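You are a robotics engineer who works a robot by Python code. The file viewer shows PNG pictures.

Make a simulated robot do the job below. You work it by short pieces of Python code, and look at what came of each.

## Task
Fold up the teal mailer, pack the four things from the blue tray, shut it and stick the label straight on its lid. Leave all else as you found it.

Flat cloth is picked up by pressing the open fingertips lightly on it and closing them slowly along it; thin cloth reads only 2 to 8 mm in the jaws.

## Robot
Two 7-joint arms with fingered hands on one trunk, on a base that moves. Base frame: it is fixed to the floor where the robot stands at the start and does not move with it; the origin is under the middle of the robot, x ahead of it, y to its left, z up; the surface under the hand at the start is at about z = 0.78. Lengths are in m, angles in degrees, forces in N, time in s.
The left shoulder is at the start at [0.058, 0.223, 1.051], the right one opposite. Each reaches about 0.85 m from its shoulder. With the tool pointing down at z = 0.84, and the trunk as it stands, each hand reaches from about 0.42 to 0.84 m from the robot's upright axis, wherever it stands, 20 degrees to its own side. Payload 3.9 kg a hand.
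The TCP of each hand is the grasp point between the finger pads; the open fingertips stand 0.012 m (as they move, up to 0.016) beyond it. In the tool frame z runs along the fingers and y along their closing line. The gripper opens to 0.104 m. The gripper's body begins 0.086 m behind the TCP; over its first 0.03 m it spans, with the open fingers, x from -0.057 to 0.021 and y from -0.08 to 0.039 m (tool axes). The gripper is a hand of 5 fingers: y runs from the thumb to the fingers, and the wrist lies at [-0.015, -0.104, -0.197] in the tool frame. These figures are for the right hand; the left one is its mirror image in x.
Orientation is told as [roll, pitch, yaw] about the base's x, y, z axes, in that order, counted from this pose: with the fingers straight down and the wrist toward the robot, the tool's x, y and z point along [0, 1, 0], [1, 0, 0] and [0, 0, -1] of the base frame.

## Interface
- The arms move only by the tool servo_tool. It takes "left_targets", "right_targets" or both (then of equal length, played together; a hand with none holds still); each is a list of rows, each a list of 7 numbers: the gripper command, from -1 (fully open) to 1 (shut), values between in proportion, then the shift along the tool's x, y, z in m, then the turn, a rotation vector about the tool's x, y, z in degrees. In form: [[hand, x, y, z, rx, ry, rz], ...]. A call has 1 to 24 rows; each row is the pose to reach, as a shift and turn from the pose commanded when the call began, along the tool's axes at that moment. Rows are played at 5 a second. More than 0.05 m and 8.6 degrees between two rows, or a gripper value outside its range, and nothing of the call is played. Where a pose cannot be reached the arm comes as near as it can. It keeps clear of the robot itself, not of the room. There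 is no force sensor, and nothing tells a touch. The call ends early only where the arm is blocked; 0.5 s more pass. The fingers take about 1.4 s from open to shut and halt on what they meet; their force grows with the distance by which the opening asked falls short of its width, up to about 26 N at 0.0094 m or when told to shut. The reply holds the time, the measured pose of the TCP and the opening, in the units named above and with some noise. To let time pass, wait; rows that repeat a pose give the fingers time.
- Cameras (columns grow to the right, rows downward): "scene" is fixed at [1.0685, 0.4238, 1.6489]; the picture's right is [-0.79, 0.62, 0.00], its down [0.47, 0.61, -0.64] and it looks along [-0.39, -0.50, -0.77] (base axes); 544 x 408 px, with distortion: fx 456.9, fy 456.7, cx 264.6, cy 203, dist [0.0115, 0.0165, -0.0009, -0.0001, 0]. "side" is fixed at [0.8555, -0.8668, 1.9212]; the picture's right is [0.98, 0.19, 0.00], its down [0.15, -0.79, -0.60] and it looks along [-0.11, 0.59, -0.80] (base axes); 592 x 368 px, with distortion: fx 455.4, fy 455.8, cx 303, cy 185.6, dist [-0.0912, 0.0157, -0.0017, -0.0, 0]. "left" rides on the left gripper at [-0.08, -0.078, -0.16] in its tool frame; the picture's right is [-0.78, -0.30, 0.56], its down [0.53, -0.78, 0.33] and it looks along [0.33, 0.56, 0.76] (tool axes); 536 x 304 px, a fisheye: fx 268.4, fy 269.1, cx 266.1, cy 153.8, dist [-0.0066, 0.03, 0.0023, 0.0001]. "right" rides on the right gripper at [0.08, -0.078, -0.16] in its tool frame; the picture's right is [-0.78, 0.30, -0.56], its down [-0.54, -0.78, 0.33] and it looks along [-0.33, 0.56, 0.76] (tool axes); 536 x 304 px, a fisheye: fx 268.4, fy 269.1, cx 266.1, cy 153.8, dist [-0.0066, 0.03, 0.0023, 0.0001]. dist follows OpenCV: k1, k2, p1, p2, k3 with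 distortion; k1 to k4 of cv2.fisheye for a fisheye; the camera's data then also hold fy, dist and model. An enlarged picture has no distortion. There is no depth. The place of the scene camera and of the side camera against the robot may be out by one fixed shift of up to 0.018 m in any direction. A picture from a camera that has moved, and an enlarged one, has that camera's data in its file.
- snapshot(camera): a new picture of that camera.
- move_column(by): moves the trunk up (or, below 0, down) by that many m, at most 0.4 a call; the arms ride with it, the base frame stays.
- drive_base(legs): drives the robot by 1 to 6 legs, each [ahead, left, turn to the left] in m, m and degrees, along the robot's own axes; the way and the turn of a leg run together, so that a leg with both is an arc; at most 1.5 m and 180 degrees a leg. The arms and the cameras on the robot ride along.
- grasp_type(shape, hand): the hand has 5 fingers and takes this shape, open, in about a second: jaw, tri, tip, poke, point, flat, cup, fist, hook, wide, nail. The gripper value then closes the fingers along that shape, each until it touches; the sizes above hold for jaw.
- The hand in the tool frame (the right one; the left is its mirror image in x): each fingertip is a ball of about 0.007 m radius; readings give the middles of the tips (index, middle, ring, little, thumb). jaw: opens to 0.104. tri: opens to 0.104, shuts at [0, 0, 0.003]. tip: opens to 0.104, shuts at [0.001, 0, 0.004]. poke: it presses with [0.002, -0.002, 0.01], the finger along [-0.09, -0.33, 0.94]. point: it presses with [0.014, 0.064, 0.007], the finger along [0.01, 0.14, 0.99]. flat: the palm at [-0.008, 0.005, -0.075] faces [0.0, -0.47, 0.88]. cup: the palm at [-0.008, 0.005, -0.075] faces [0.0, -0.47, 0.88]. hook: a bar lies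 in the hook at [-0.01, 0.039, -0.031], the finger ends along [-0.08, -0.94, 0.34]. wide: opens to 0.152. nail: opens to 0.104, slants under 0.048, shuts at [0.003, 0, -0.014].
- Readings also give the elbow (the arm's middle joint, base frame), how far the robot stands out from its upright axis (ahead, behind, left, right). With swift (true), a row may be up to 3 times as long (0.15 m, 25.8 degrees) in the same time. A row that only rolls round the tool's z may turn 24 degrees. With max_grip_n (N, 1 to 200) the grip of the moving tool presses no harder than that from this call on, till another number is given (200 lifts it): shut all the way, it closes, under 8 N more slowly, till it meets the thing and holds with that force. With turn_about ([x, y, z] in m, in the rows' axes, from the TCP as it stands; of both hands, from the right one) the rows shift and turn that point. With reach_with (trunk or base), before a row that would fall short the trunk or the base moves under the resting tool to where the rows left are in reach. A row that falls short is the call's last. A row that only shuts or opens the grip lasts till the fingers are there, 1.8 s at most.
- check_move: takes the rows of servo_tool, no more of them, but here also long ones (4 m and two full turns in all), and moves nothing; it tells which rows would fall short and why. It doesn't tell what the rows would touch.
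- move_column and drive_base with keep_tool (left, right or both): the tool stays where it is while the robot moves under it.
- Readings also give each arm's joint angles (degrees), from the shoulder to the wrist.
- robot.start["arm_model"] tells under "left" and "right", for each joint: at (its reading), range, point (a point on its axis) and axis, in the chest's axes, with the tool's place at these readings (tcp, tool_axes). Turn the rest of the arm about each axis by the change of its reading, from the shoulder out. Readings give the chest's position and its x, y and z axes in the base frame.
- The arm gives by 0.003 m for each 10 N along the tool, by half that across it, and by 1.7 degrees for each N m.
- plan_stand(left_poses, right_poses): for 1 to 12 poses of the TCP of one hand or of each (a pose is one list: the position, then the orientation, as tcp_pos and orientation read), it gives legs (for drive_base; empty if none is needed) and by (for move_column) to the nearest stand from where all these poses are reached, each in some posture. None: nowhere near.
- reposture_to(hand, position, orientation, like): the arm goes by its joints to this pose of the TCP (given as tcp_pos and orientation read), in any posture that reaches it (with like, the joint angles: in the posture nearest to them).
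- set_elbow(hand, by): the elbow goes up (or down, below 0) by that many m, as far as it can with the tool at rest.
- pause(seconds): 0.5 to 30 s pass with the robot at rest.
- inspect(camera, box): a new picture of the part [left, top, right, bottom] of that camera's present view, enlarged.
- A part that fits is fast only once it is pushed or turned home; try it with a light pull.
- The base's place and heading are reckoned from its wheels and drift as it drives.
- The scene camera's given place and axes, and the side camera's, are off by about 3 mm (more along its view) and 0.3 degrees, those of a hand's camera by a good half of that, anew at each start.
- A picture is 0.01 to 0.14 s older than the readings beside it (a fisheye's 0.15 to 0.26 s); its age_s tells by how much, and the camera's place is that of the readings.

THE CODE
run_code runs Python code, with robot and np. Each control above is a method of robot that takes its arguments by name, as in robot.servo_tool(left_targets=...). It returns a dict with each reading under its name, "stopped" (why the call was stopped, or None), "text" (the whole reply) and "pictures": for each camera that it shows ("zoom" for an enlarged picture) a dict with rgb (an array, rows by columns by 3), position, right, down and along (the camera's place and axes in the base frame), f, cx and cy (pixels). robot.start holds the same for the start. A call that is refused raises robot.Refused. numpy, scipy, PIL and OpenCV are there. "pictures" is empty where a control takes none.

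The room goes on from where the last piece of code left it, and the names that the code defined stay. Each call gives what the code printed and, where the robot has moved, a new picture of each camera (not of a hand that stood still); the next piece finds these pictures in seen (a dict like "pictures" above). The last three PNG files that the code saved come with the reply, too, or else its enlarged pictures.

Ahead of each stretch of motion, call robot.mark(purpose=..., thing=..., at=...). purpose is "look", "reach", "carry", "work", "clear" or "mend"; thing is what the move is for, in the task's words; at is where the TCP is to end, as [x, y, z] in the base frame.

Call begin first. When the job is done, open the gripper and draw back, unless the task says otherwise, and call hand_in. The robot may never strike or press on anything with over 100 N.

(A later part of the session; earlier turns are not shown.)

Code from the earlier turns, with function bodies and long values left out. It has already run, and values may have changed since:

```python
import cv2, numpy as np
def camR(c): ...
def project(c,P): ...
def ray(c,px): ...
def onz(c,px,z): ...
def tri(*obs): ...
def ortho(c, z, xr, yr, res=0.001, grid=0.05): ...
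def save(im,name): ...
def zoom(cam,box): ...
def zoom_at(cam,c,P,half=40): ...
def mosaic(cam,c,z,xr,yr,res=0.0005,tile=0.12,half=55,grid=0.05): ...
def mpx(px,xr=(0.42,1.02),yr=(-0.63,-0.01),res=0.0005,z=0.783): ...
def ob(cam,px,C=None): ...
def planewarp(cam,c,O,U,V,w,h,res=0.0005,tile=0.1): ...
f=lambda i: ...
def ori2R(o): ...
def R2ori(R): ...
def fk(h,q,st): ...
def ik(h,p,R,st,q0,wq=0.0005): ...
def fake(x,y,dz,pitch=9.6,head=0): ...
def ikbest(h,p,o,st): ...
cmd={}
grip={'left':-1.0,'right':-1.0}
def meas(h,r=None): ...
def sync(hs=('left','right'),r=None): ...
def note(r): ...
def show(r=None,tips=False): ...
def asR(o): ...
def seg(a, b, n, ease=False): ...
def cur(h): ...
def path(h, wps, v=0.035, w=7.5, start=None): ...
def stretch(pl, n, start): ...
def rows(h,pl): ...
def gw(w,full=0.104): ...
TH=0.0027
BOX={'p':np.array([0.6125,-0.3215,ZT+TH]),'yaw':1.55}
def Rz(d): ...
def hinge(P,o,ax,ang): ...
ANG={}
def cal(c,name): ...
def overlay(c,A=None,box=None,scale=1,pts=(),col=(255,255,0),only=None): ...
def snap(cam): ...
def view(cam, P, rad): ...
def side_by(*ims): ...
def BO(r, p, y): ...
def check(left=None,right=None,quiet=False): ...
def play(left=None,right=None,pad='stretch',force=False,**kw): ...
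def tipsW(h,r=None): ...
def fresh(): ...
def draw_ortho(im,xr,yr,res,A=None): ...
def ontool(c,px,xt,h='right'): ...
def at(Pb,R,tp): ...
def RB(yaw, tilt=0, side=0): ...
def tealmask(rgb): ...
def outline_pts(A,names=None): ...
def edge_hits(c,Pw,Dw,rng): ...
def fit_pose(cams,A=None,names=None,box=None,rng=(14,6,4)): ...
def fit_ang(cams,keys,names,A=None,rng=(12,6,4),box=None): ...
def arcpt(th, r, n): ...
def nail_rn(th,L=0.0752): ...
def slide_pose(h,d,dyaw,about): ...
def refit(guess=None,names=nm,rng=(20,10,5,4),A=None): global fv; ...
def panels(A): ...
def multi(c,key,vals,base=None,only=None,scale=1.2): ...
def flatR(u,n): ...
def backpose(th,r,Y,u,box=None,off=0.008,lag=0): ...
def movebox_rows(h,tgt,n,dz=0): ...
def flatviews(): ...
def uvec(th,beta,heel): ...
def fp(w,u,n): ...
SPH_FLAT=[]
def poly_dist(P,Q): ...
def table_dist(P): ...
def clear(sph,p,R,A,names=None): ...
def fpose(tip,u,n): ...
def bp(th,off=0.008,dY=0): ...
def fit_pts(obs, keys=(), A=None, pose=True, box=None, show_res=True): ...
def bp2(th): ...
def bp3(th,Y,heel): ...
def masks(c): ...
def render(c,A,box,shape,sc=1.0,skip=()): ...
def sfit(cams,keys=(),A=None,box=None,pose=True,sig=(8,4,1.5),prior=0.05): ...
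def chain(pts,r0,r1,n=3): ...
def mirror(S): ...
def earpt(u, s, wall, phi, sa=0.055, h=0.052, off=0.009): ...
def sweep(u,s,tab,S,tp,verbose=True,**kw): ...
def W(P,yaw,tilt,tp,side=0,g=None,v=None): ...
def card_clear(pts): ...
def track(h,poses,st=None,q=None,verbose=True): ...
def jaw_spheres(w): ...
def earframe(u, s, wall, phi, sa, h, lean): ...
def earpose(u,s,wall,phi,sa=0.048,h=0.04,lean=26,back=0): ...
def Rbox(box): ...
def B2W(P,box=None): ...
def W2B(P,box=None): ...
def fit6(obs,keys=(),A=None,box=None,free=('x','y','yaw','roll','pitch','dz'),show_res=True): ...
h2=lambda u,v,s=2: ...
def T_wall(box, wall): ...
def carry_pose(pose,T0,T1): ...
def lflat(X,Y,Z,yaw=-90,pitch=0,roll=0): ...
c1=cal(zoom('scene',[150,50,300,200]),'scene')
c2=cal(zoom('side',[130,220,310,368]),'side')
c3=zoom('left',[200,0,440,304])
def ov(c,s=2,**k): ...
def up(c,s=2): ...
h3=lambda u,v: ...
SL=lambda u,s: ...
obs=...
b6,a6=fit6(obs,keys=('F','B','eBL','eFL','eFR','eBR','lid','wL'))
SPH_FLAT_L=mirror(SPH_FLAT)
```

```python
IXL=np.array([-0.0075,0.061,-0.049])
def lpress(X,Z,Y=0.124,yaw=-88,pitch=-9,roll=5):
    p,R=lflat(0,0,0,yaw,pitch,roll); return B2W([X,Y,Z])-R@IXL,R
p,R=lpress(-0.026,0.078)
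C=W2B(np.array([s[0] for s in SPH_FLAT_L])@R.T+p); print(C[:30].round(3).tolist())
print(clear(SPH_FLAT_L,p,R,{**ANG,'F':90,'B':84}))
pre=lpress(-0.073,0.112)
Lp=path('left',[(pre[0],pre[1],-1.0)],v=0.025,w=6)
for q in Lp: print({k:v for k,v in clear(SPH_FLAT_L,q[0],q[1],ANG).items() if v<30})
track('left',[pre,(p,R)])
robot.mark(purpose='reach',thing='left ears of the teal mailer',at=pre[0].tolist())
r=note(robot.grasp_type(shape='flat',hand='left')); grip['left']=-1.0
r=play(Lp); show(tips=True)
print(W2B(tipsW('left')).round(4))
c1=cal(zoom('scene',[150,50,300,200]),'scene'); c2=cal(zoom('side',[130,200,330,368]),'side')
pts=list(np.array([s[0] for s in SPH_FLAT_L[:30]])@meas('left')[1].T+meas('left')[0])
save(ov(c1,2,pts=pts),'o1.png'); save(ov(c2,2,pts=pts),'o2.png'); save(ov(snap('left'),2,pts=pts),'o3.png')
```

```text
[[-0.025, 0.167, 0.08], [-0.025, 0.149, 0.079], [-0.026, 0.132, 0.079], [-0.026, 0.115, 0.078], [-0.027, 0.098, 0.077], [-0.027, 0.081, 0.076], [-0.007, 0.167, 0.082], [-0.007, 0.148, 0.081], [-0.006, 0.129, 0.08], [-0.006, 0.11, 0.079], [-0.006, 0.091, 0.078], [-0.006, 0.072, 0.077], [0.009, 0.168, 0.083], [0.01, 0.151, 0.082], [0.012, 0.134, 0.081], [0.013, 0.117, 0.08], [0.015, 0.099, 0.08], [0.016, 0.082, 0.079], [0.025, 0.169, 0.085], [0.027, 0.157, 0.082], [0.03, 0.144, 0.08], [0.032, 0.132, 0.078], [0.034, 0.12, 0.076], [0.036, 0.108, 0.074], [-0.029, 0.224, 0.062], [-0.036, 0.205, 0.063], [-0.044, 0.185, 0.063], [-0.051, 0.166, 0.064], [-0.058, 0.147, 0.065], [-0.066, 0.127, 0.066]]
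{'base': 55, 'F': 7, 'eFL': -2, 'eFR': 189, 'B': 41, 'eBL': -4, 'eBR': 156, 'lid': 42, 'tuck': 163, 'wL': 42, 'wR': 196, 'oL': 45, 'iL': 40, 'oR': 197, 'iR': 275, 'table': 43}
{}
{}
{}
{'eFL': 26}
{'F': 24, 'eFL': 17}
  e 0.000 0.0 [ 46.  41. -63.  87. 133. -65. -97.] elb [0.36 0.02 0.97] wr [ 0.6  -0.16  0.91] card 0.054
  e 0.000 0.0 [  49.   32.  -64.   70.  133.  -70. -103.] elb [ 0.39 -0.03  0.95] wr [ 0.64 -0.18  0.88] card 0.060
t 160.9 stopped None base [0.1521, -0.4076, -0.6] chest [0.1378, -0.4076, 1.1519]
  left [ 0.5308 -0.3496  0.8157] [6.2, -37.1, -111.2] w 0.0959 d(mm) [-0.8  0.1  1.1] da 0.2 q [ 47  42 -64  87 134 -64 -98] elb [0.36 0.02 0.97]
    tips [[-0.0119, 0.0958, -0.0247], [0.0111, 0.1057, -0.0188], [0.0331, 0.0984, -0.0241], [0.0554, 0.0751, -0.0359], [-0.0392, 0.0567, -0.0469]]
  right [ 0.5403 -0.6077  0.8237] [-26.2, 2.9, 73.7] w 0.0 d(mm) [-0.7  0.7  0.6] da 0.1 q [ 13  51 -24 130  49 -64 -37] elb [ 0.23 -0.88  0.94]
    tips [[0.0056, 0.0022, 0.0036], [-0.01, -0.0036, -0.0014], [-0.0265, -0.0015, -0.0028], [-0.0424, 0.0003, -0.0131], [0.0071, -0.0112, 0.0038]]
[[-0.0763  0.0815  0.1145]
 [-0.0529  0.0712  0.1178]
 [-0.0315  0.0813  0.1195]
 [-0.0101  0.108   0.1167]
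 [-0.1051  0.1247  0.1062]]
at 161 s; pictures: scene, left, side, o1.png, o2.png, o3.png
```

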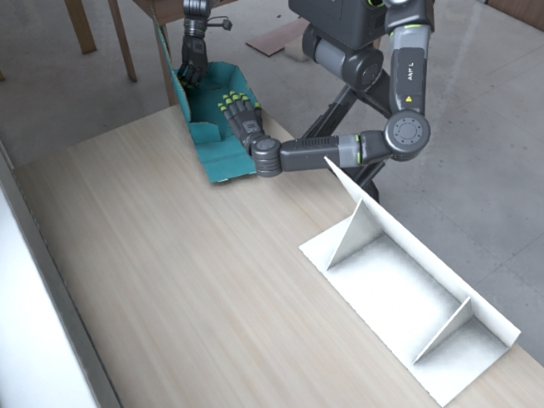

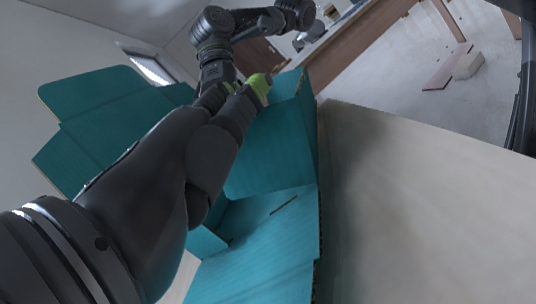

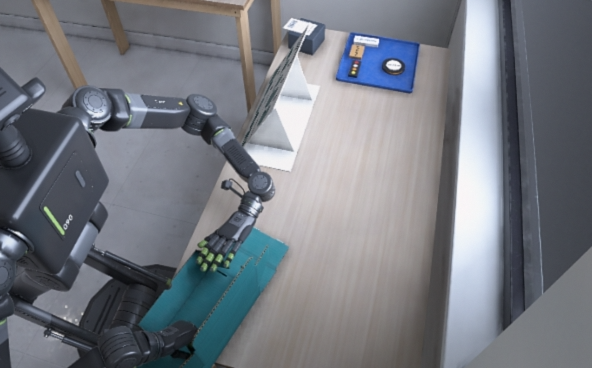

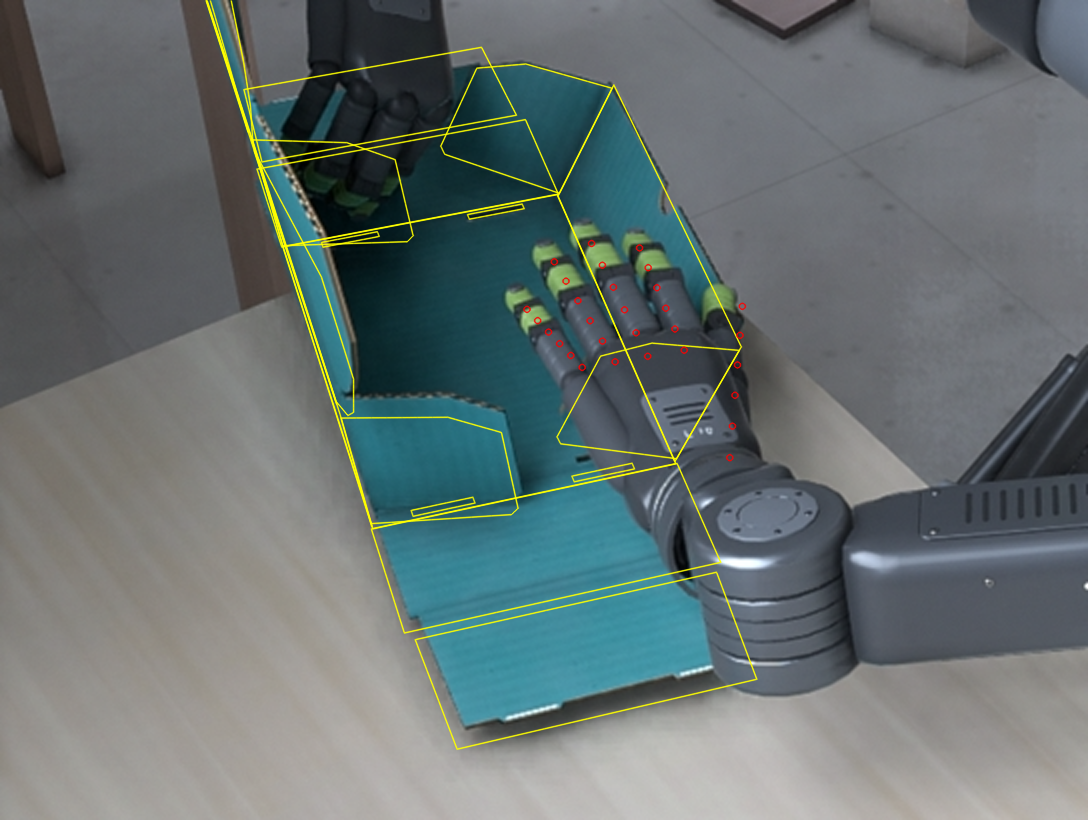

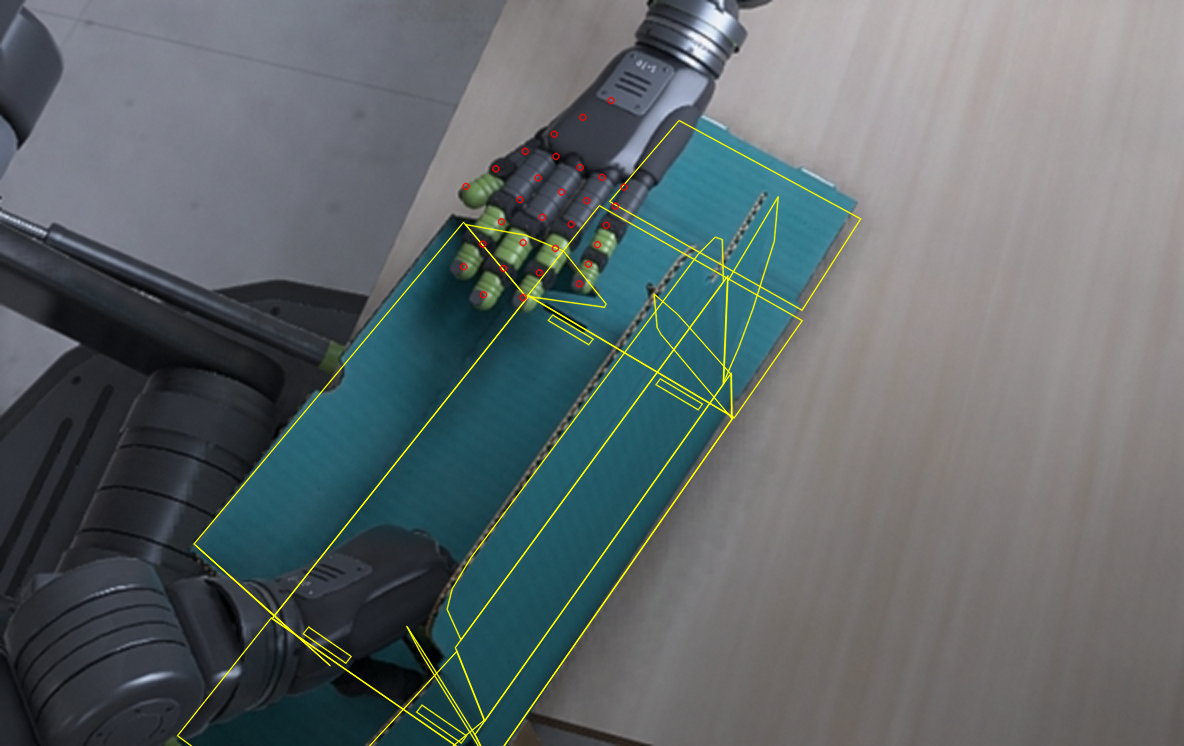

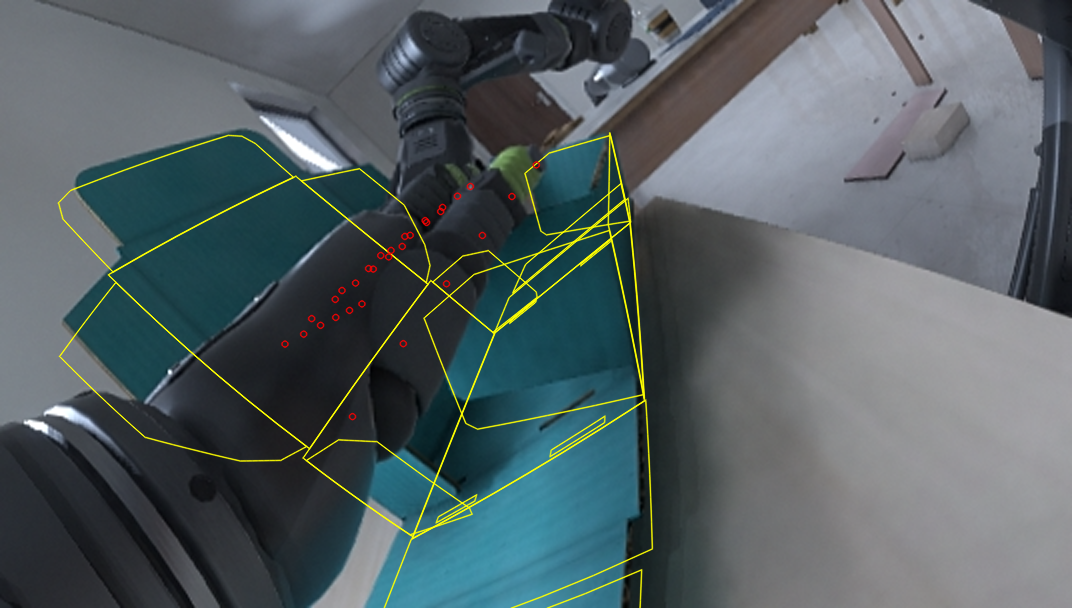

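```python
obs=[(c1,'iL',2,h2(466,727)),(c1,'oL',2,h2(412,617)),(c1,'oL',3,h2(378,512)),(c1,'B',2,h2(348,392)),(c1,'eBL',3,h2(504,410)),(c1,'F',1,h2(611,86)),(c1,None,SL(-1,-1),h2(497,211)),(c1,'eFR',4,h2(528,65)),
(c2,'iL',2,h2(856,203)),(c2,'F',2,h2(456,215)),(c2,'F',1,h2(192,545)),(c2,'wL',4,h2(765,192))]
b6,a6=fit6(obs,keys=('F','B','eBL'))
BOX.clear(); BOX.update({'p':b6['p']+[0.0007,0.002,0],'yaw':b6['yaw']})
kw=dict(Y=0.133,yaw=-93,pitch=-9,roll=5)
wp=[lpress(-0.072,0.100,**kw)+(None,0.008),lpress(-0.069,0.094,**kw)+(None,0.006),lpress(-0.047,0.088,**kw)+(None,0.008),lpress(-0.027,0.0785,**kw)+(None,0.008)]
track('left',wp)
Lp=path('left',wp); print(len(Lp))
robot.mark(purpose='work',thing='front wall and left ears of the teal mailer',at=Lp[-1][0].tolist())
r=play(Lp); show(tips=True)
print(W2B(tipsW('left')).round(4))
ANG['F']=88
c1=cal(zoom('scene',[150,50,300,200]),'scene'); c2=cal(zoom('side',[130,200,330,368]),'side')
save(ov(c1,2),'o1.png'); save(ov(c2,2),'o2.png'); save(np.vstack([ov(snap('left'),2),ov(snap('right'),2)]),'o3.png')
```

```text
{'p': array([ 0.5359, -0.5031,  0.7802]), 'yaw': np.float64(-19.906), 'roll': np.float64(1.9462), 'pitch': np.float64(-1.3512), 'dz': np.float64(0.0042)} {'F': 63.4, 'B': 83.7, 'eBL': 73.8} 
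 res mm [[-0.6, -0.1], [-0.7, -1.2], [-0.8, 1.2], [-2.0, 1.7], [1.2, 0.1], [1.9, -0.9], [1.3, 0.8], [-1.2, -0.1], [-0.8, -0.8], [-0.1, 1.1], [-0.7, 0.5], [0.3, -1.5]]
  e 0.000 0.0 [  48.   39.  -65.   81.  134.  -71. -102.] elb [0.37 0.01 0.97] wr [ 0.62 -0.15  0.9 ] card 0.048
  e 0.000 0.0 [  48.   38.  -65.   79.  134.  -72. -103.] elb [0.37 0.01 0.96] wr [ 0.62 -0.16  0.89] card 0.049
  e 0.000 0.0 [  50.   34.  -65.   72.  134.  -74. -104.] elb [ 0.39 -0.01  0.96] wr [ 0.64 -0.16  0.89] card 0.053
  e 0.000 0.0 [  51.   30.  -65.   65.  134.  -77. -106.] elb [ 0.4  -0.03  0.96] wr [ 0.66 -0.17  0.88] card 0.058
11
t 163.6 stopped None base [0.1521, -0.4076, -0.6] chest [0.138, -0.4077, 1.1514]
  left [ 0.5766 -0.3551  0.7845] [6.4, -37.4, -115.9] w 0.0 d(mm) [-0.1 -0.7  3.4] da 0.5 q [  51   31  -65   65  134  -77 -106] elb [ 0.4  -0.04  0.96]
    tips [[-0.0114, 0.0961, -0.0241], [0.0111, 0.1057, -0.0188], [0.0331, 0.0984, -0.0241], [0.0554, 0.0751, -0.0359], [-0.0406, 0.0559, -0.0474]]
  right [ 0.5403 -0.6078  0.8238] [-26.2, 3.1, 73.8] w 0.0 d(mm) [-0.7  0.6  0.7] da 0.3 q [ 13  51 -24 130  49 -65 -37] elb [ 0.23 -0.88  0.94]
    tips [[0.0054, 0.0025, 0.0043], [-0.0106, -0.0033, -0.0011], [-0.0265, -0.0015, -0.0028], [-0.0424, 0.0003, -0.0131], [0.0051, -0.0119, 0.0023]]
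[[-0.0326  0.0901  0.0834]
 [-0.0108  0.0785  0.087 ]
 [ 0.0115  0.0867  0.0887]
 [ 0.0351  0.1115  0.0859]
 [-0.0595  0.1372  0.0748]]
at 164 s; pictures: scene, left, side, o1.png, o2.png, o3.png
```

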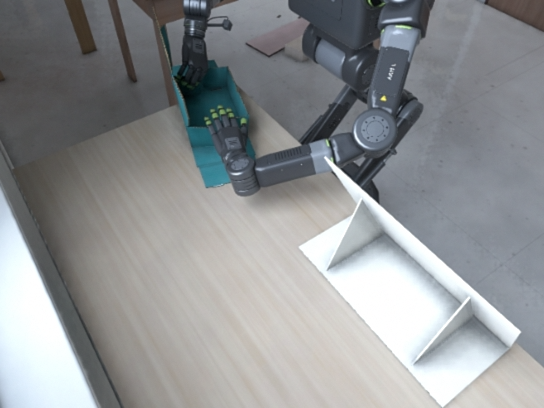

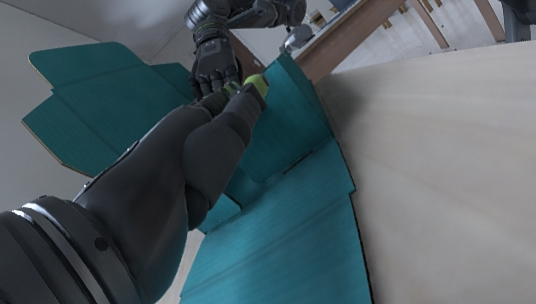

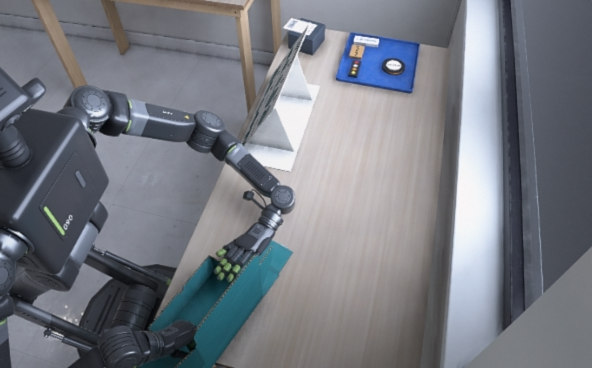

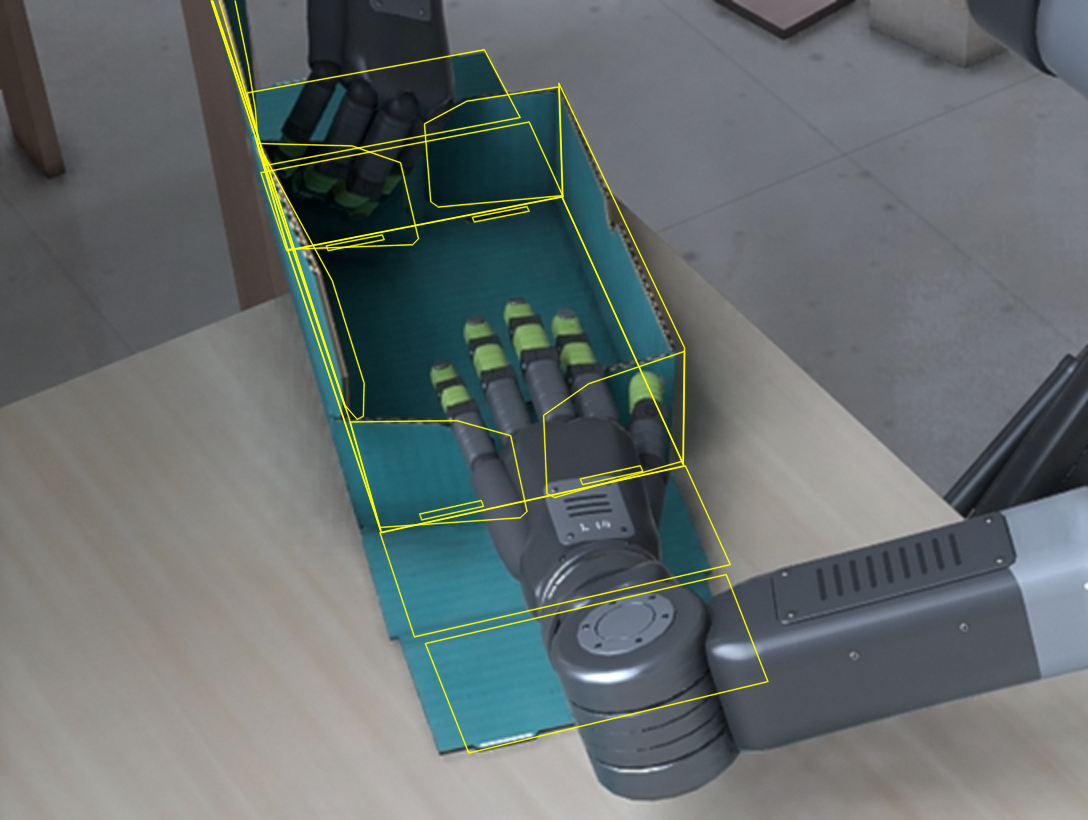

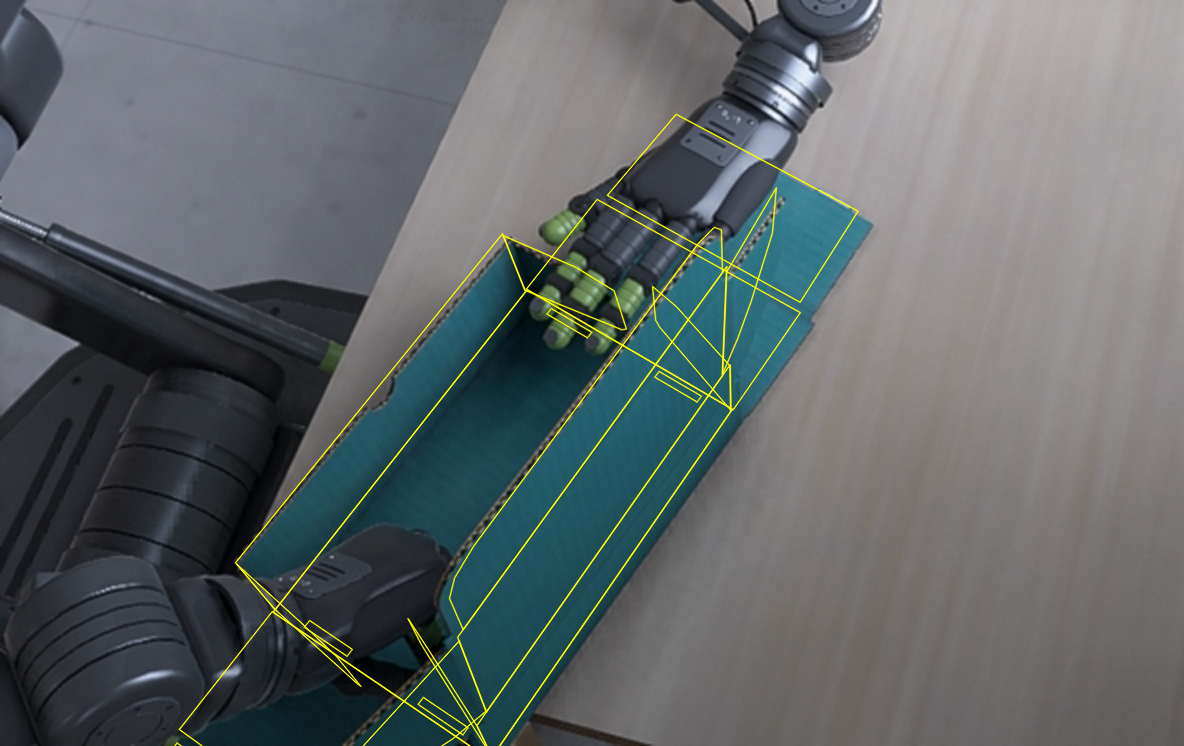

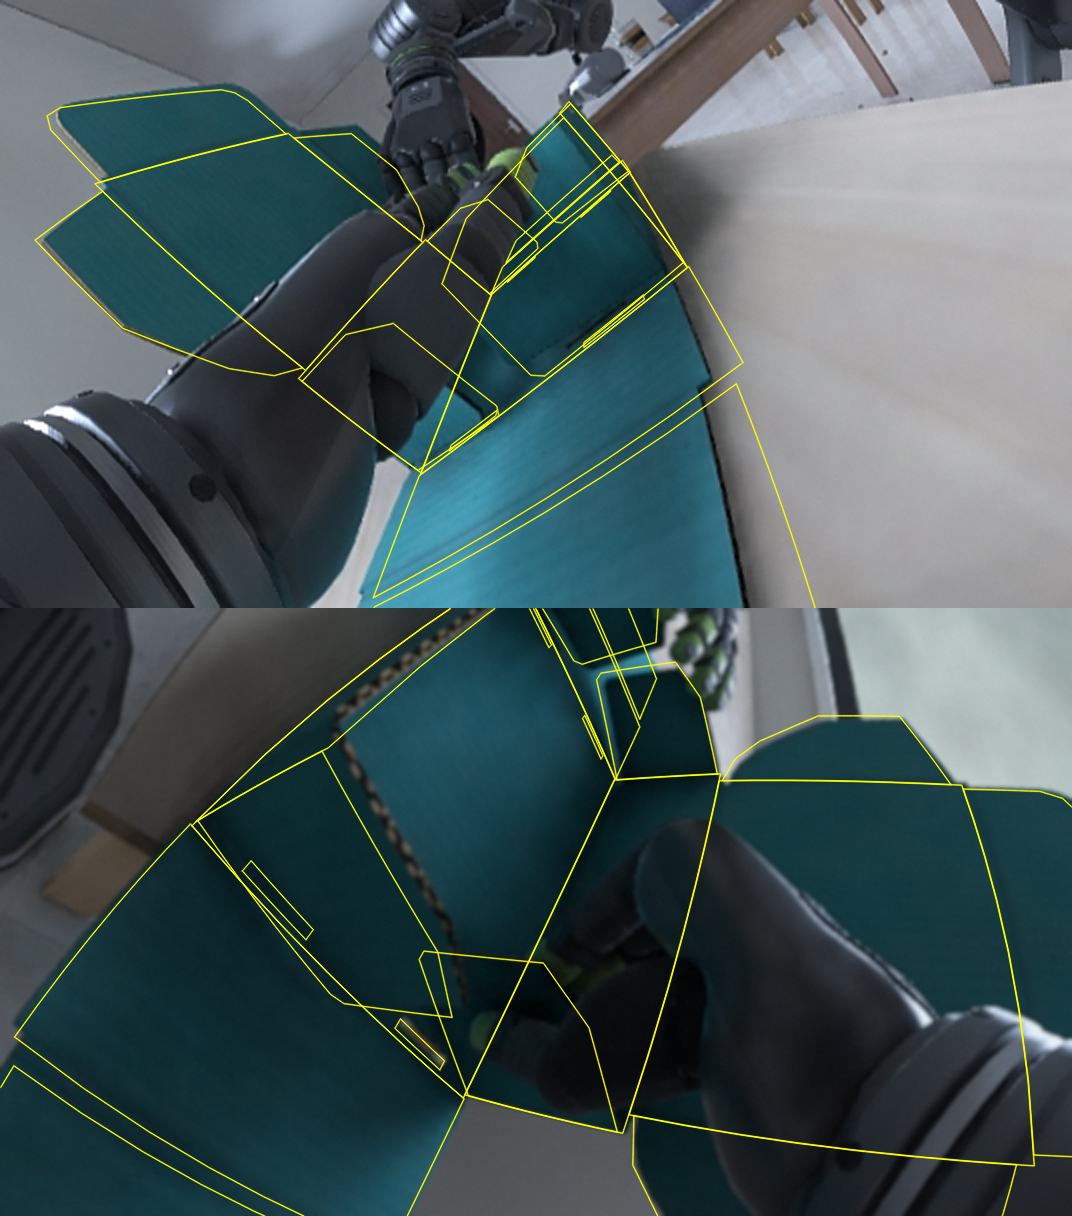

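```python
c4=zoom('right',[270,0,390,110])
c5=cal(zoom('scene',[185,105,265,165]),'scene')
obs=[(c1,'iL',2,h2(440,753)),(c1,'oL',2,h2(388,638)),(c1,'oL',3,h2(360,528)),(c1,'B',2,h2(333,417)),(c1,'F',1,h2(556,88)),(c1,'F',2,h2(675,352)),(c1,'wL',4,h2(311,262)),(c1,'wL',3,h2(343,378)),
(c2,'iL',2,h2(872,223)),(c2,'oL',2,h2(814,322)),(c2,'F',2,h2(508,239)),(c2,'F',1,h2(238,562)),(c2,'wL',4,h2(783,198))]
b6,a6=fit6(obs,keys=('F','B','lid'),box={'p':BOX['p'],'yaw':BOX['yaw']},free=('x','y','yaw'))
BOX.update(b6); ANG.update(a6)
print(W2B(tipsW('left')).round(4))
save(side_by(up(c4,1.6),ov(c4,1.6)),'o1.png'); save(side_by(up(c5,1.6),ov(c5,1.6)),'o2.png')
```

```text
{'p': array([ 0.5431, -0.5052,  0.7802]), 'yaw': np.float64(-21.0629), 'roll': np.float64(0.0), 'pitch': np.float64(0.0), 'dz': np.float64(0.0)} {'F': 84.8, 'B': 87.2, 'lid': -3.5} 
 res mm [[-0.3, 0.6], [0.7, -0.5], [-0.6, 2.2], [-0.2, -0.3], [0.6, -2.4], [-0.9, -0.9], [0.7, 7.5], [0.7, 1.5], [-0.1, 0.2], [-1.2, 1.7], [0.9, -0.9], [-0.9, 0.6], [0.6, 0.1]]
[[-0.0419  0.0909  0.0834]
 [-0.0198  0.0797  0.087 ]
 [ 0.0023  0.0884  0.0887]
 [ 0.0253  0.1137  0.0859]
 [-0.0697  0.1375  0.0748]]
at 164 s; pictures: o1.png, o2.png
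```

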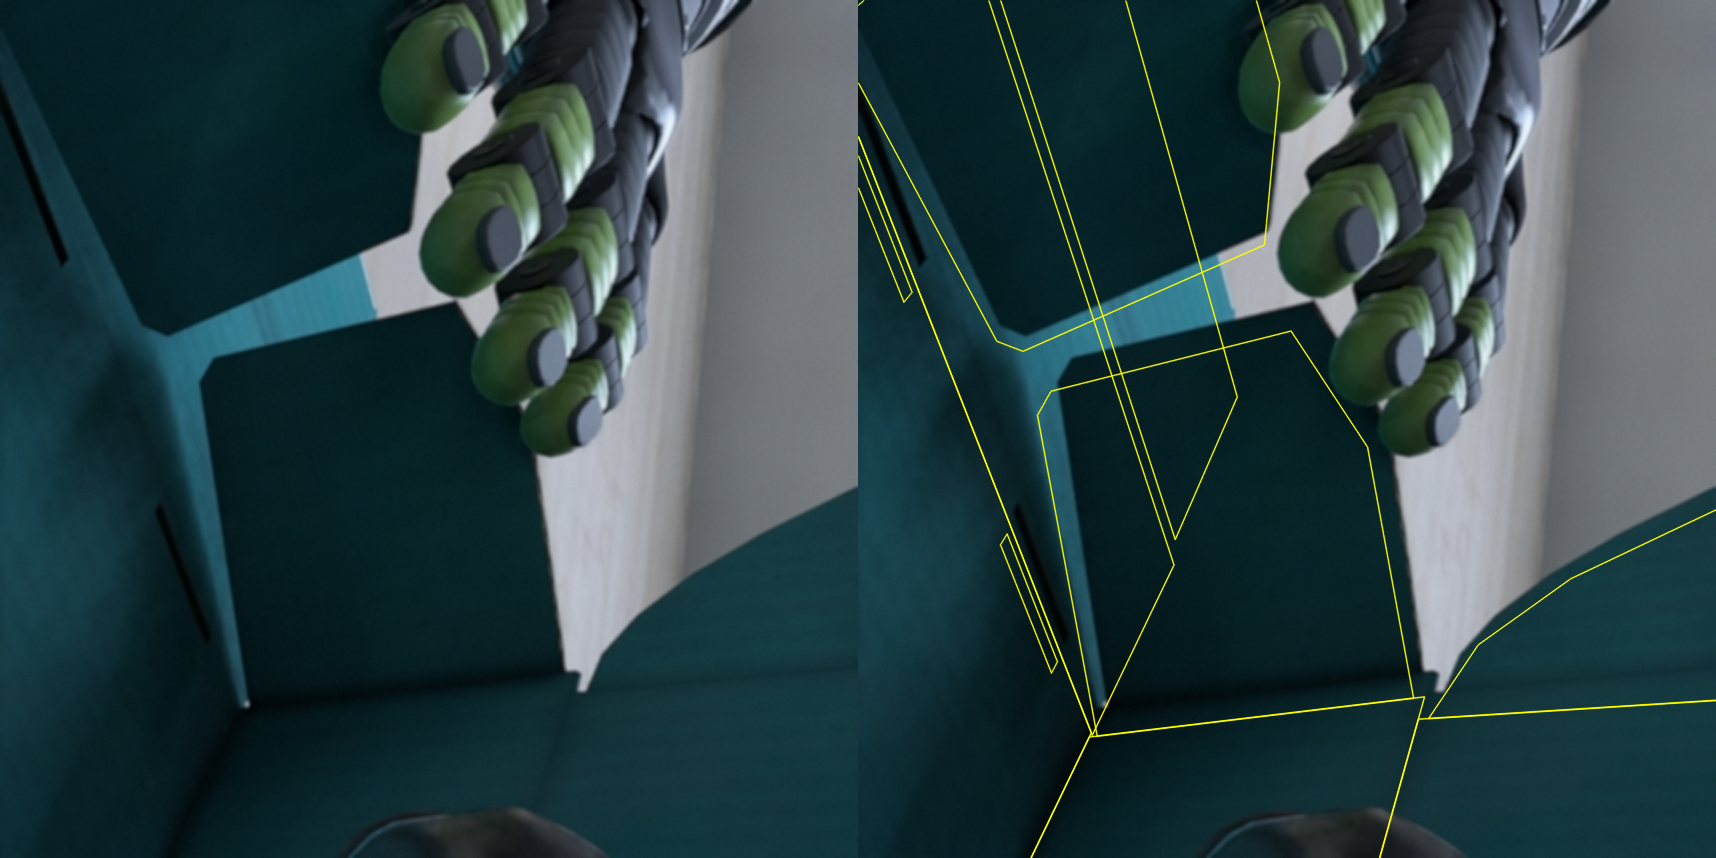

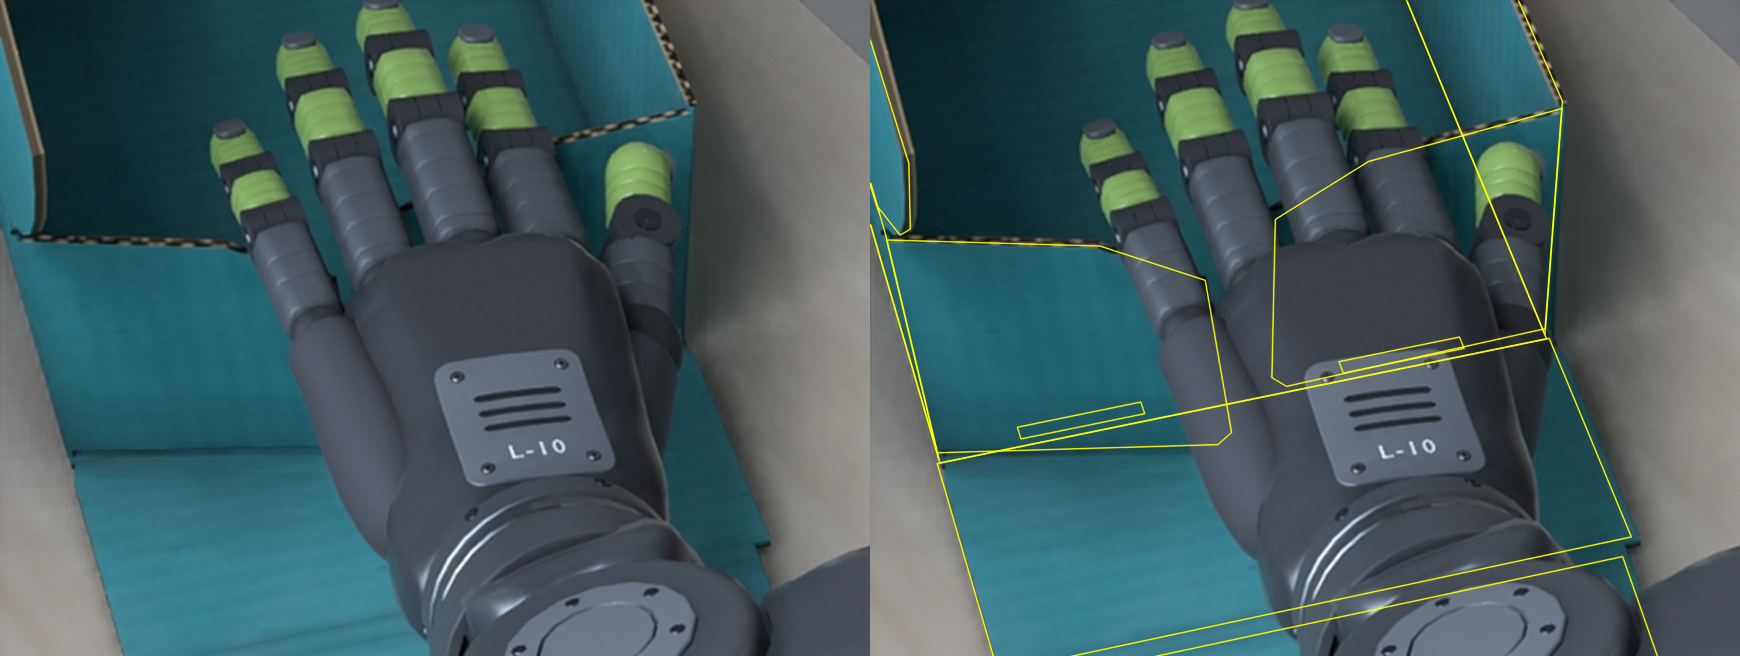

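```python
p,R=cmd['left']; print('cmd idx',W2B(p+R@IXL).round(4))
c=W2B(p+R@IXL)
kw=dict(Y=c[1],yaw=-93,pitch=-9,roll=2.5)
wp=[lpress(c[0]+0.007,0.0745,**kw)+(None,0.003),lpress(c[0]+0.008,0.072,**kw)+(None,0.002)]
Lp=path('left',wp); print(len(Lp))
robot.mark(purpose='work',thing='left ears of the teal mailer',at=Lp[-1][0].tolist())
r=play(Lp); show(tips=True)
print(W2B(tipsW('left')).round(4))
c4=zoom('right',[270,0,390,110])
c5=cal(zoom('scene',[185,105,265,165]),'scene')
fv=flatviews(); b,a=sfit(fv,('F','B','lid'))
save(side_by(up(c4,1.3),ov(c4,1.3)),'o1.png'); save(side_by(up(c5,1.3),ov(c5,1.3)),'o2.png'); save(side_by(overlay(fv[0],a,b),overlay(fv[1],a,b)),'o3.png')
```

```text
cmd idx [-0.0371  0.1339  0.0785]
5
t 165.3 stopped None base [0.152, -0.4076, -0.6] chest [0.1378, -0.4078, 1.1514]
  left [ 0.5813 -0.3566  0.7784] [3.5, -37.6, -115.6] w 0.0961 d(mm) [-0.3 -0.1  4.4] da 0.7 q [  53   28  -66   60  134  -80 -106] elb [ 0.41 -0.05  0.96]
    tips [[-0.011, 0.097, -0.024], [0.0111, 0.1057, -0.0188], [0.0331, 0.0984, -0.0241], [0.0554, 0.0751, -0.0359], [-0.0406, 0.0559, -0.0474]]
  right [ 0.5402 -0.608   0.8237] [-26.1, 3.0, 73.7] w 0.0 d(mm) [-0.8  0.4  0.6] da 0.1 q [ 13  51 -24 130  49 -65 -37] elb [ 0.23 -0.88  0.94]
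    tips [[0.0058, 0.0006, 0.0039], [-0.0101, -0.0028, -0.0006], [-0.0265, -0.0015, -0.0028], [-0.0424, 0.0003, -0.0131], [0.0051, -0.0119, 0.0023]]
[[-0.0351  0.0909  0.0785]
 [-0.0135  0.0799  0.0808]
 [ 0.0088  0.088   0.0816]
 [ 0.0324  0.1127  0.0778]
 [-0.0623  0.1389  0.0705]]
sfit [ 0.5429 -0.5053  0.7802] -21.73 {'F': 83.2, 'B': 91.7, 'lid': -6.6} cost 2312
at 166 s; pictures: scene, left, side, o1.png, o2.png, o3.png
```

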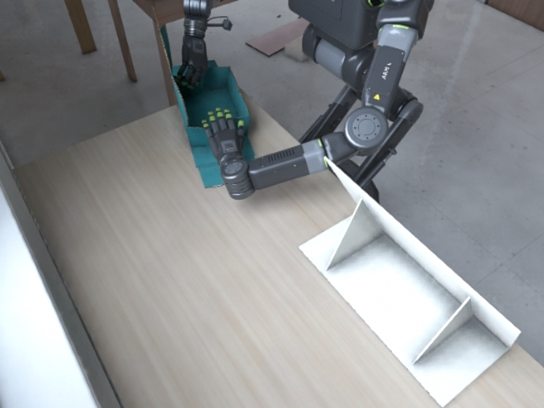

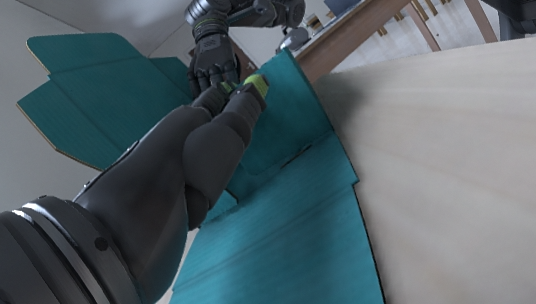

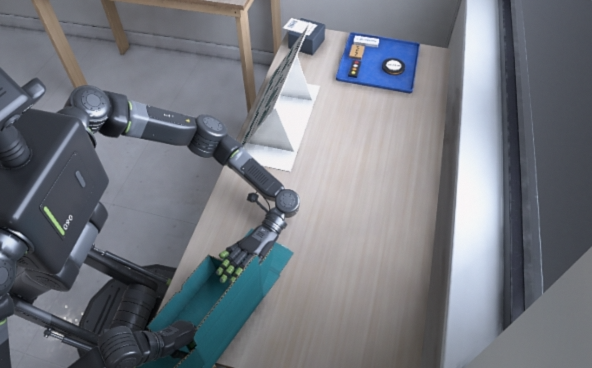

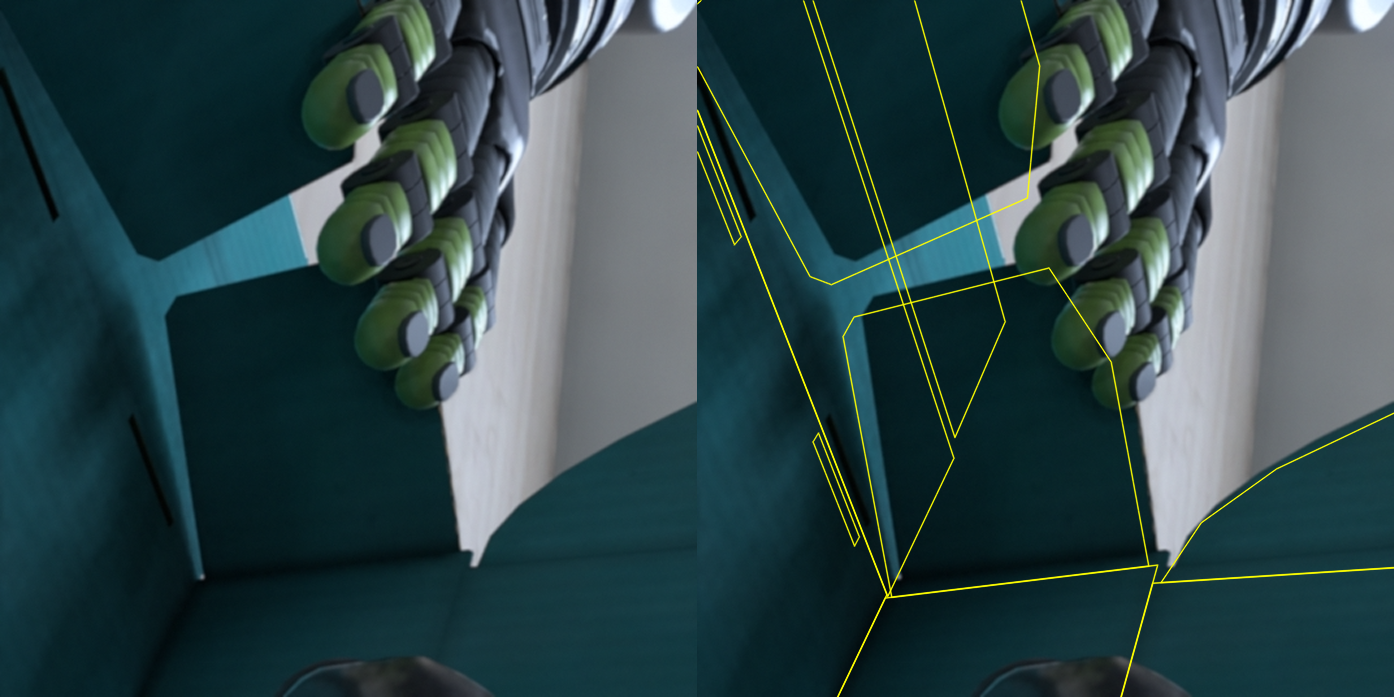

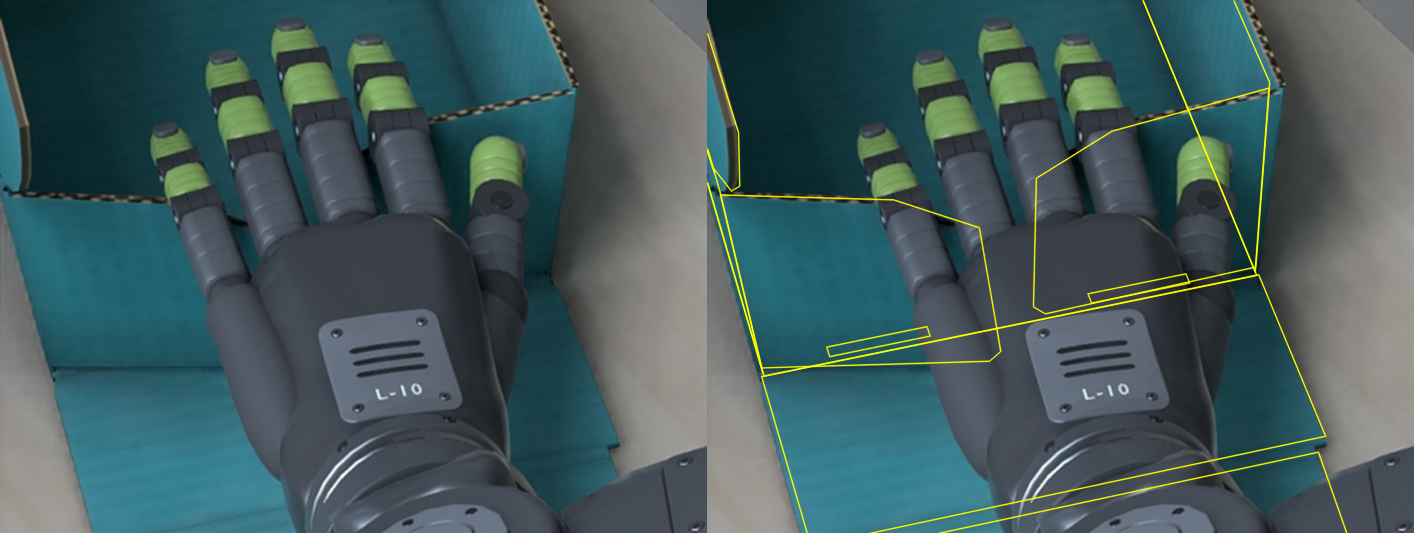

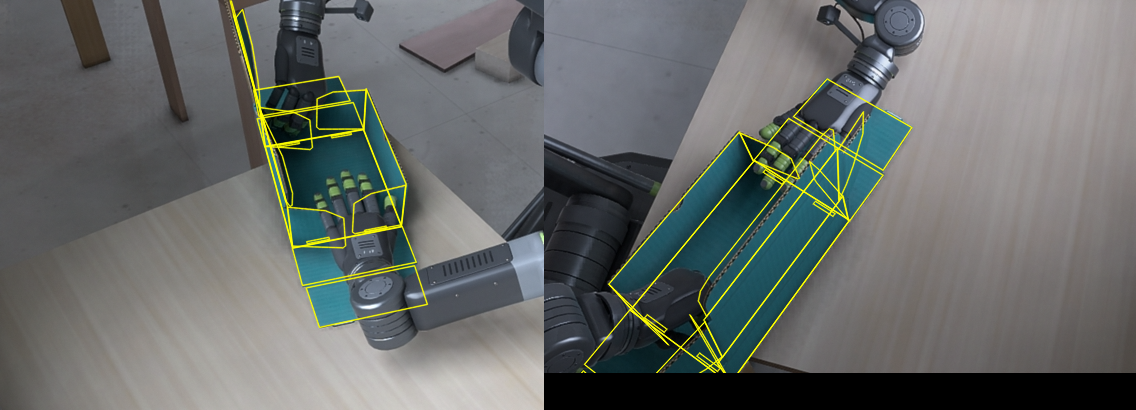

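```python
c6=cal(zoom('side',[200,235,290,300]),'side'); c7=zoom('left',[200,40,380,220]); c8=zoom('right',[300,0,370,60])
save(up(c6,2),'o1.png'); save(up(c7,2),'o2.png'); 
im=up(c8,2).astype(float); save(np.clip(255*(im/255)**0.6,0,255).astype(np.uint8),'o3.png')
```

```text
at 166 s; pictures: o1.png, o2.png, o3.png
```

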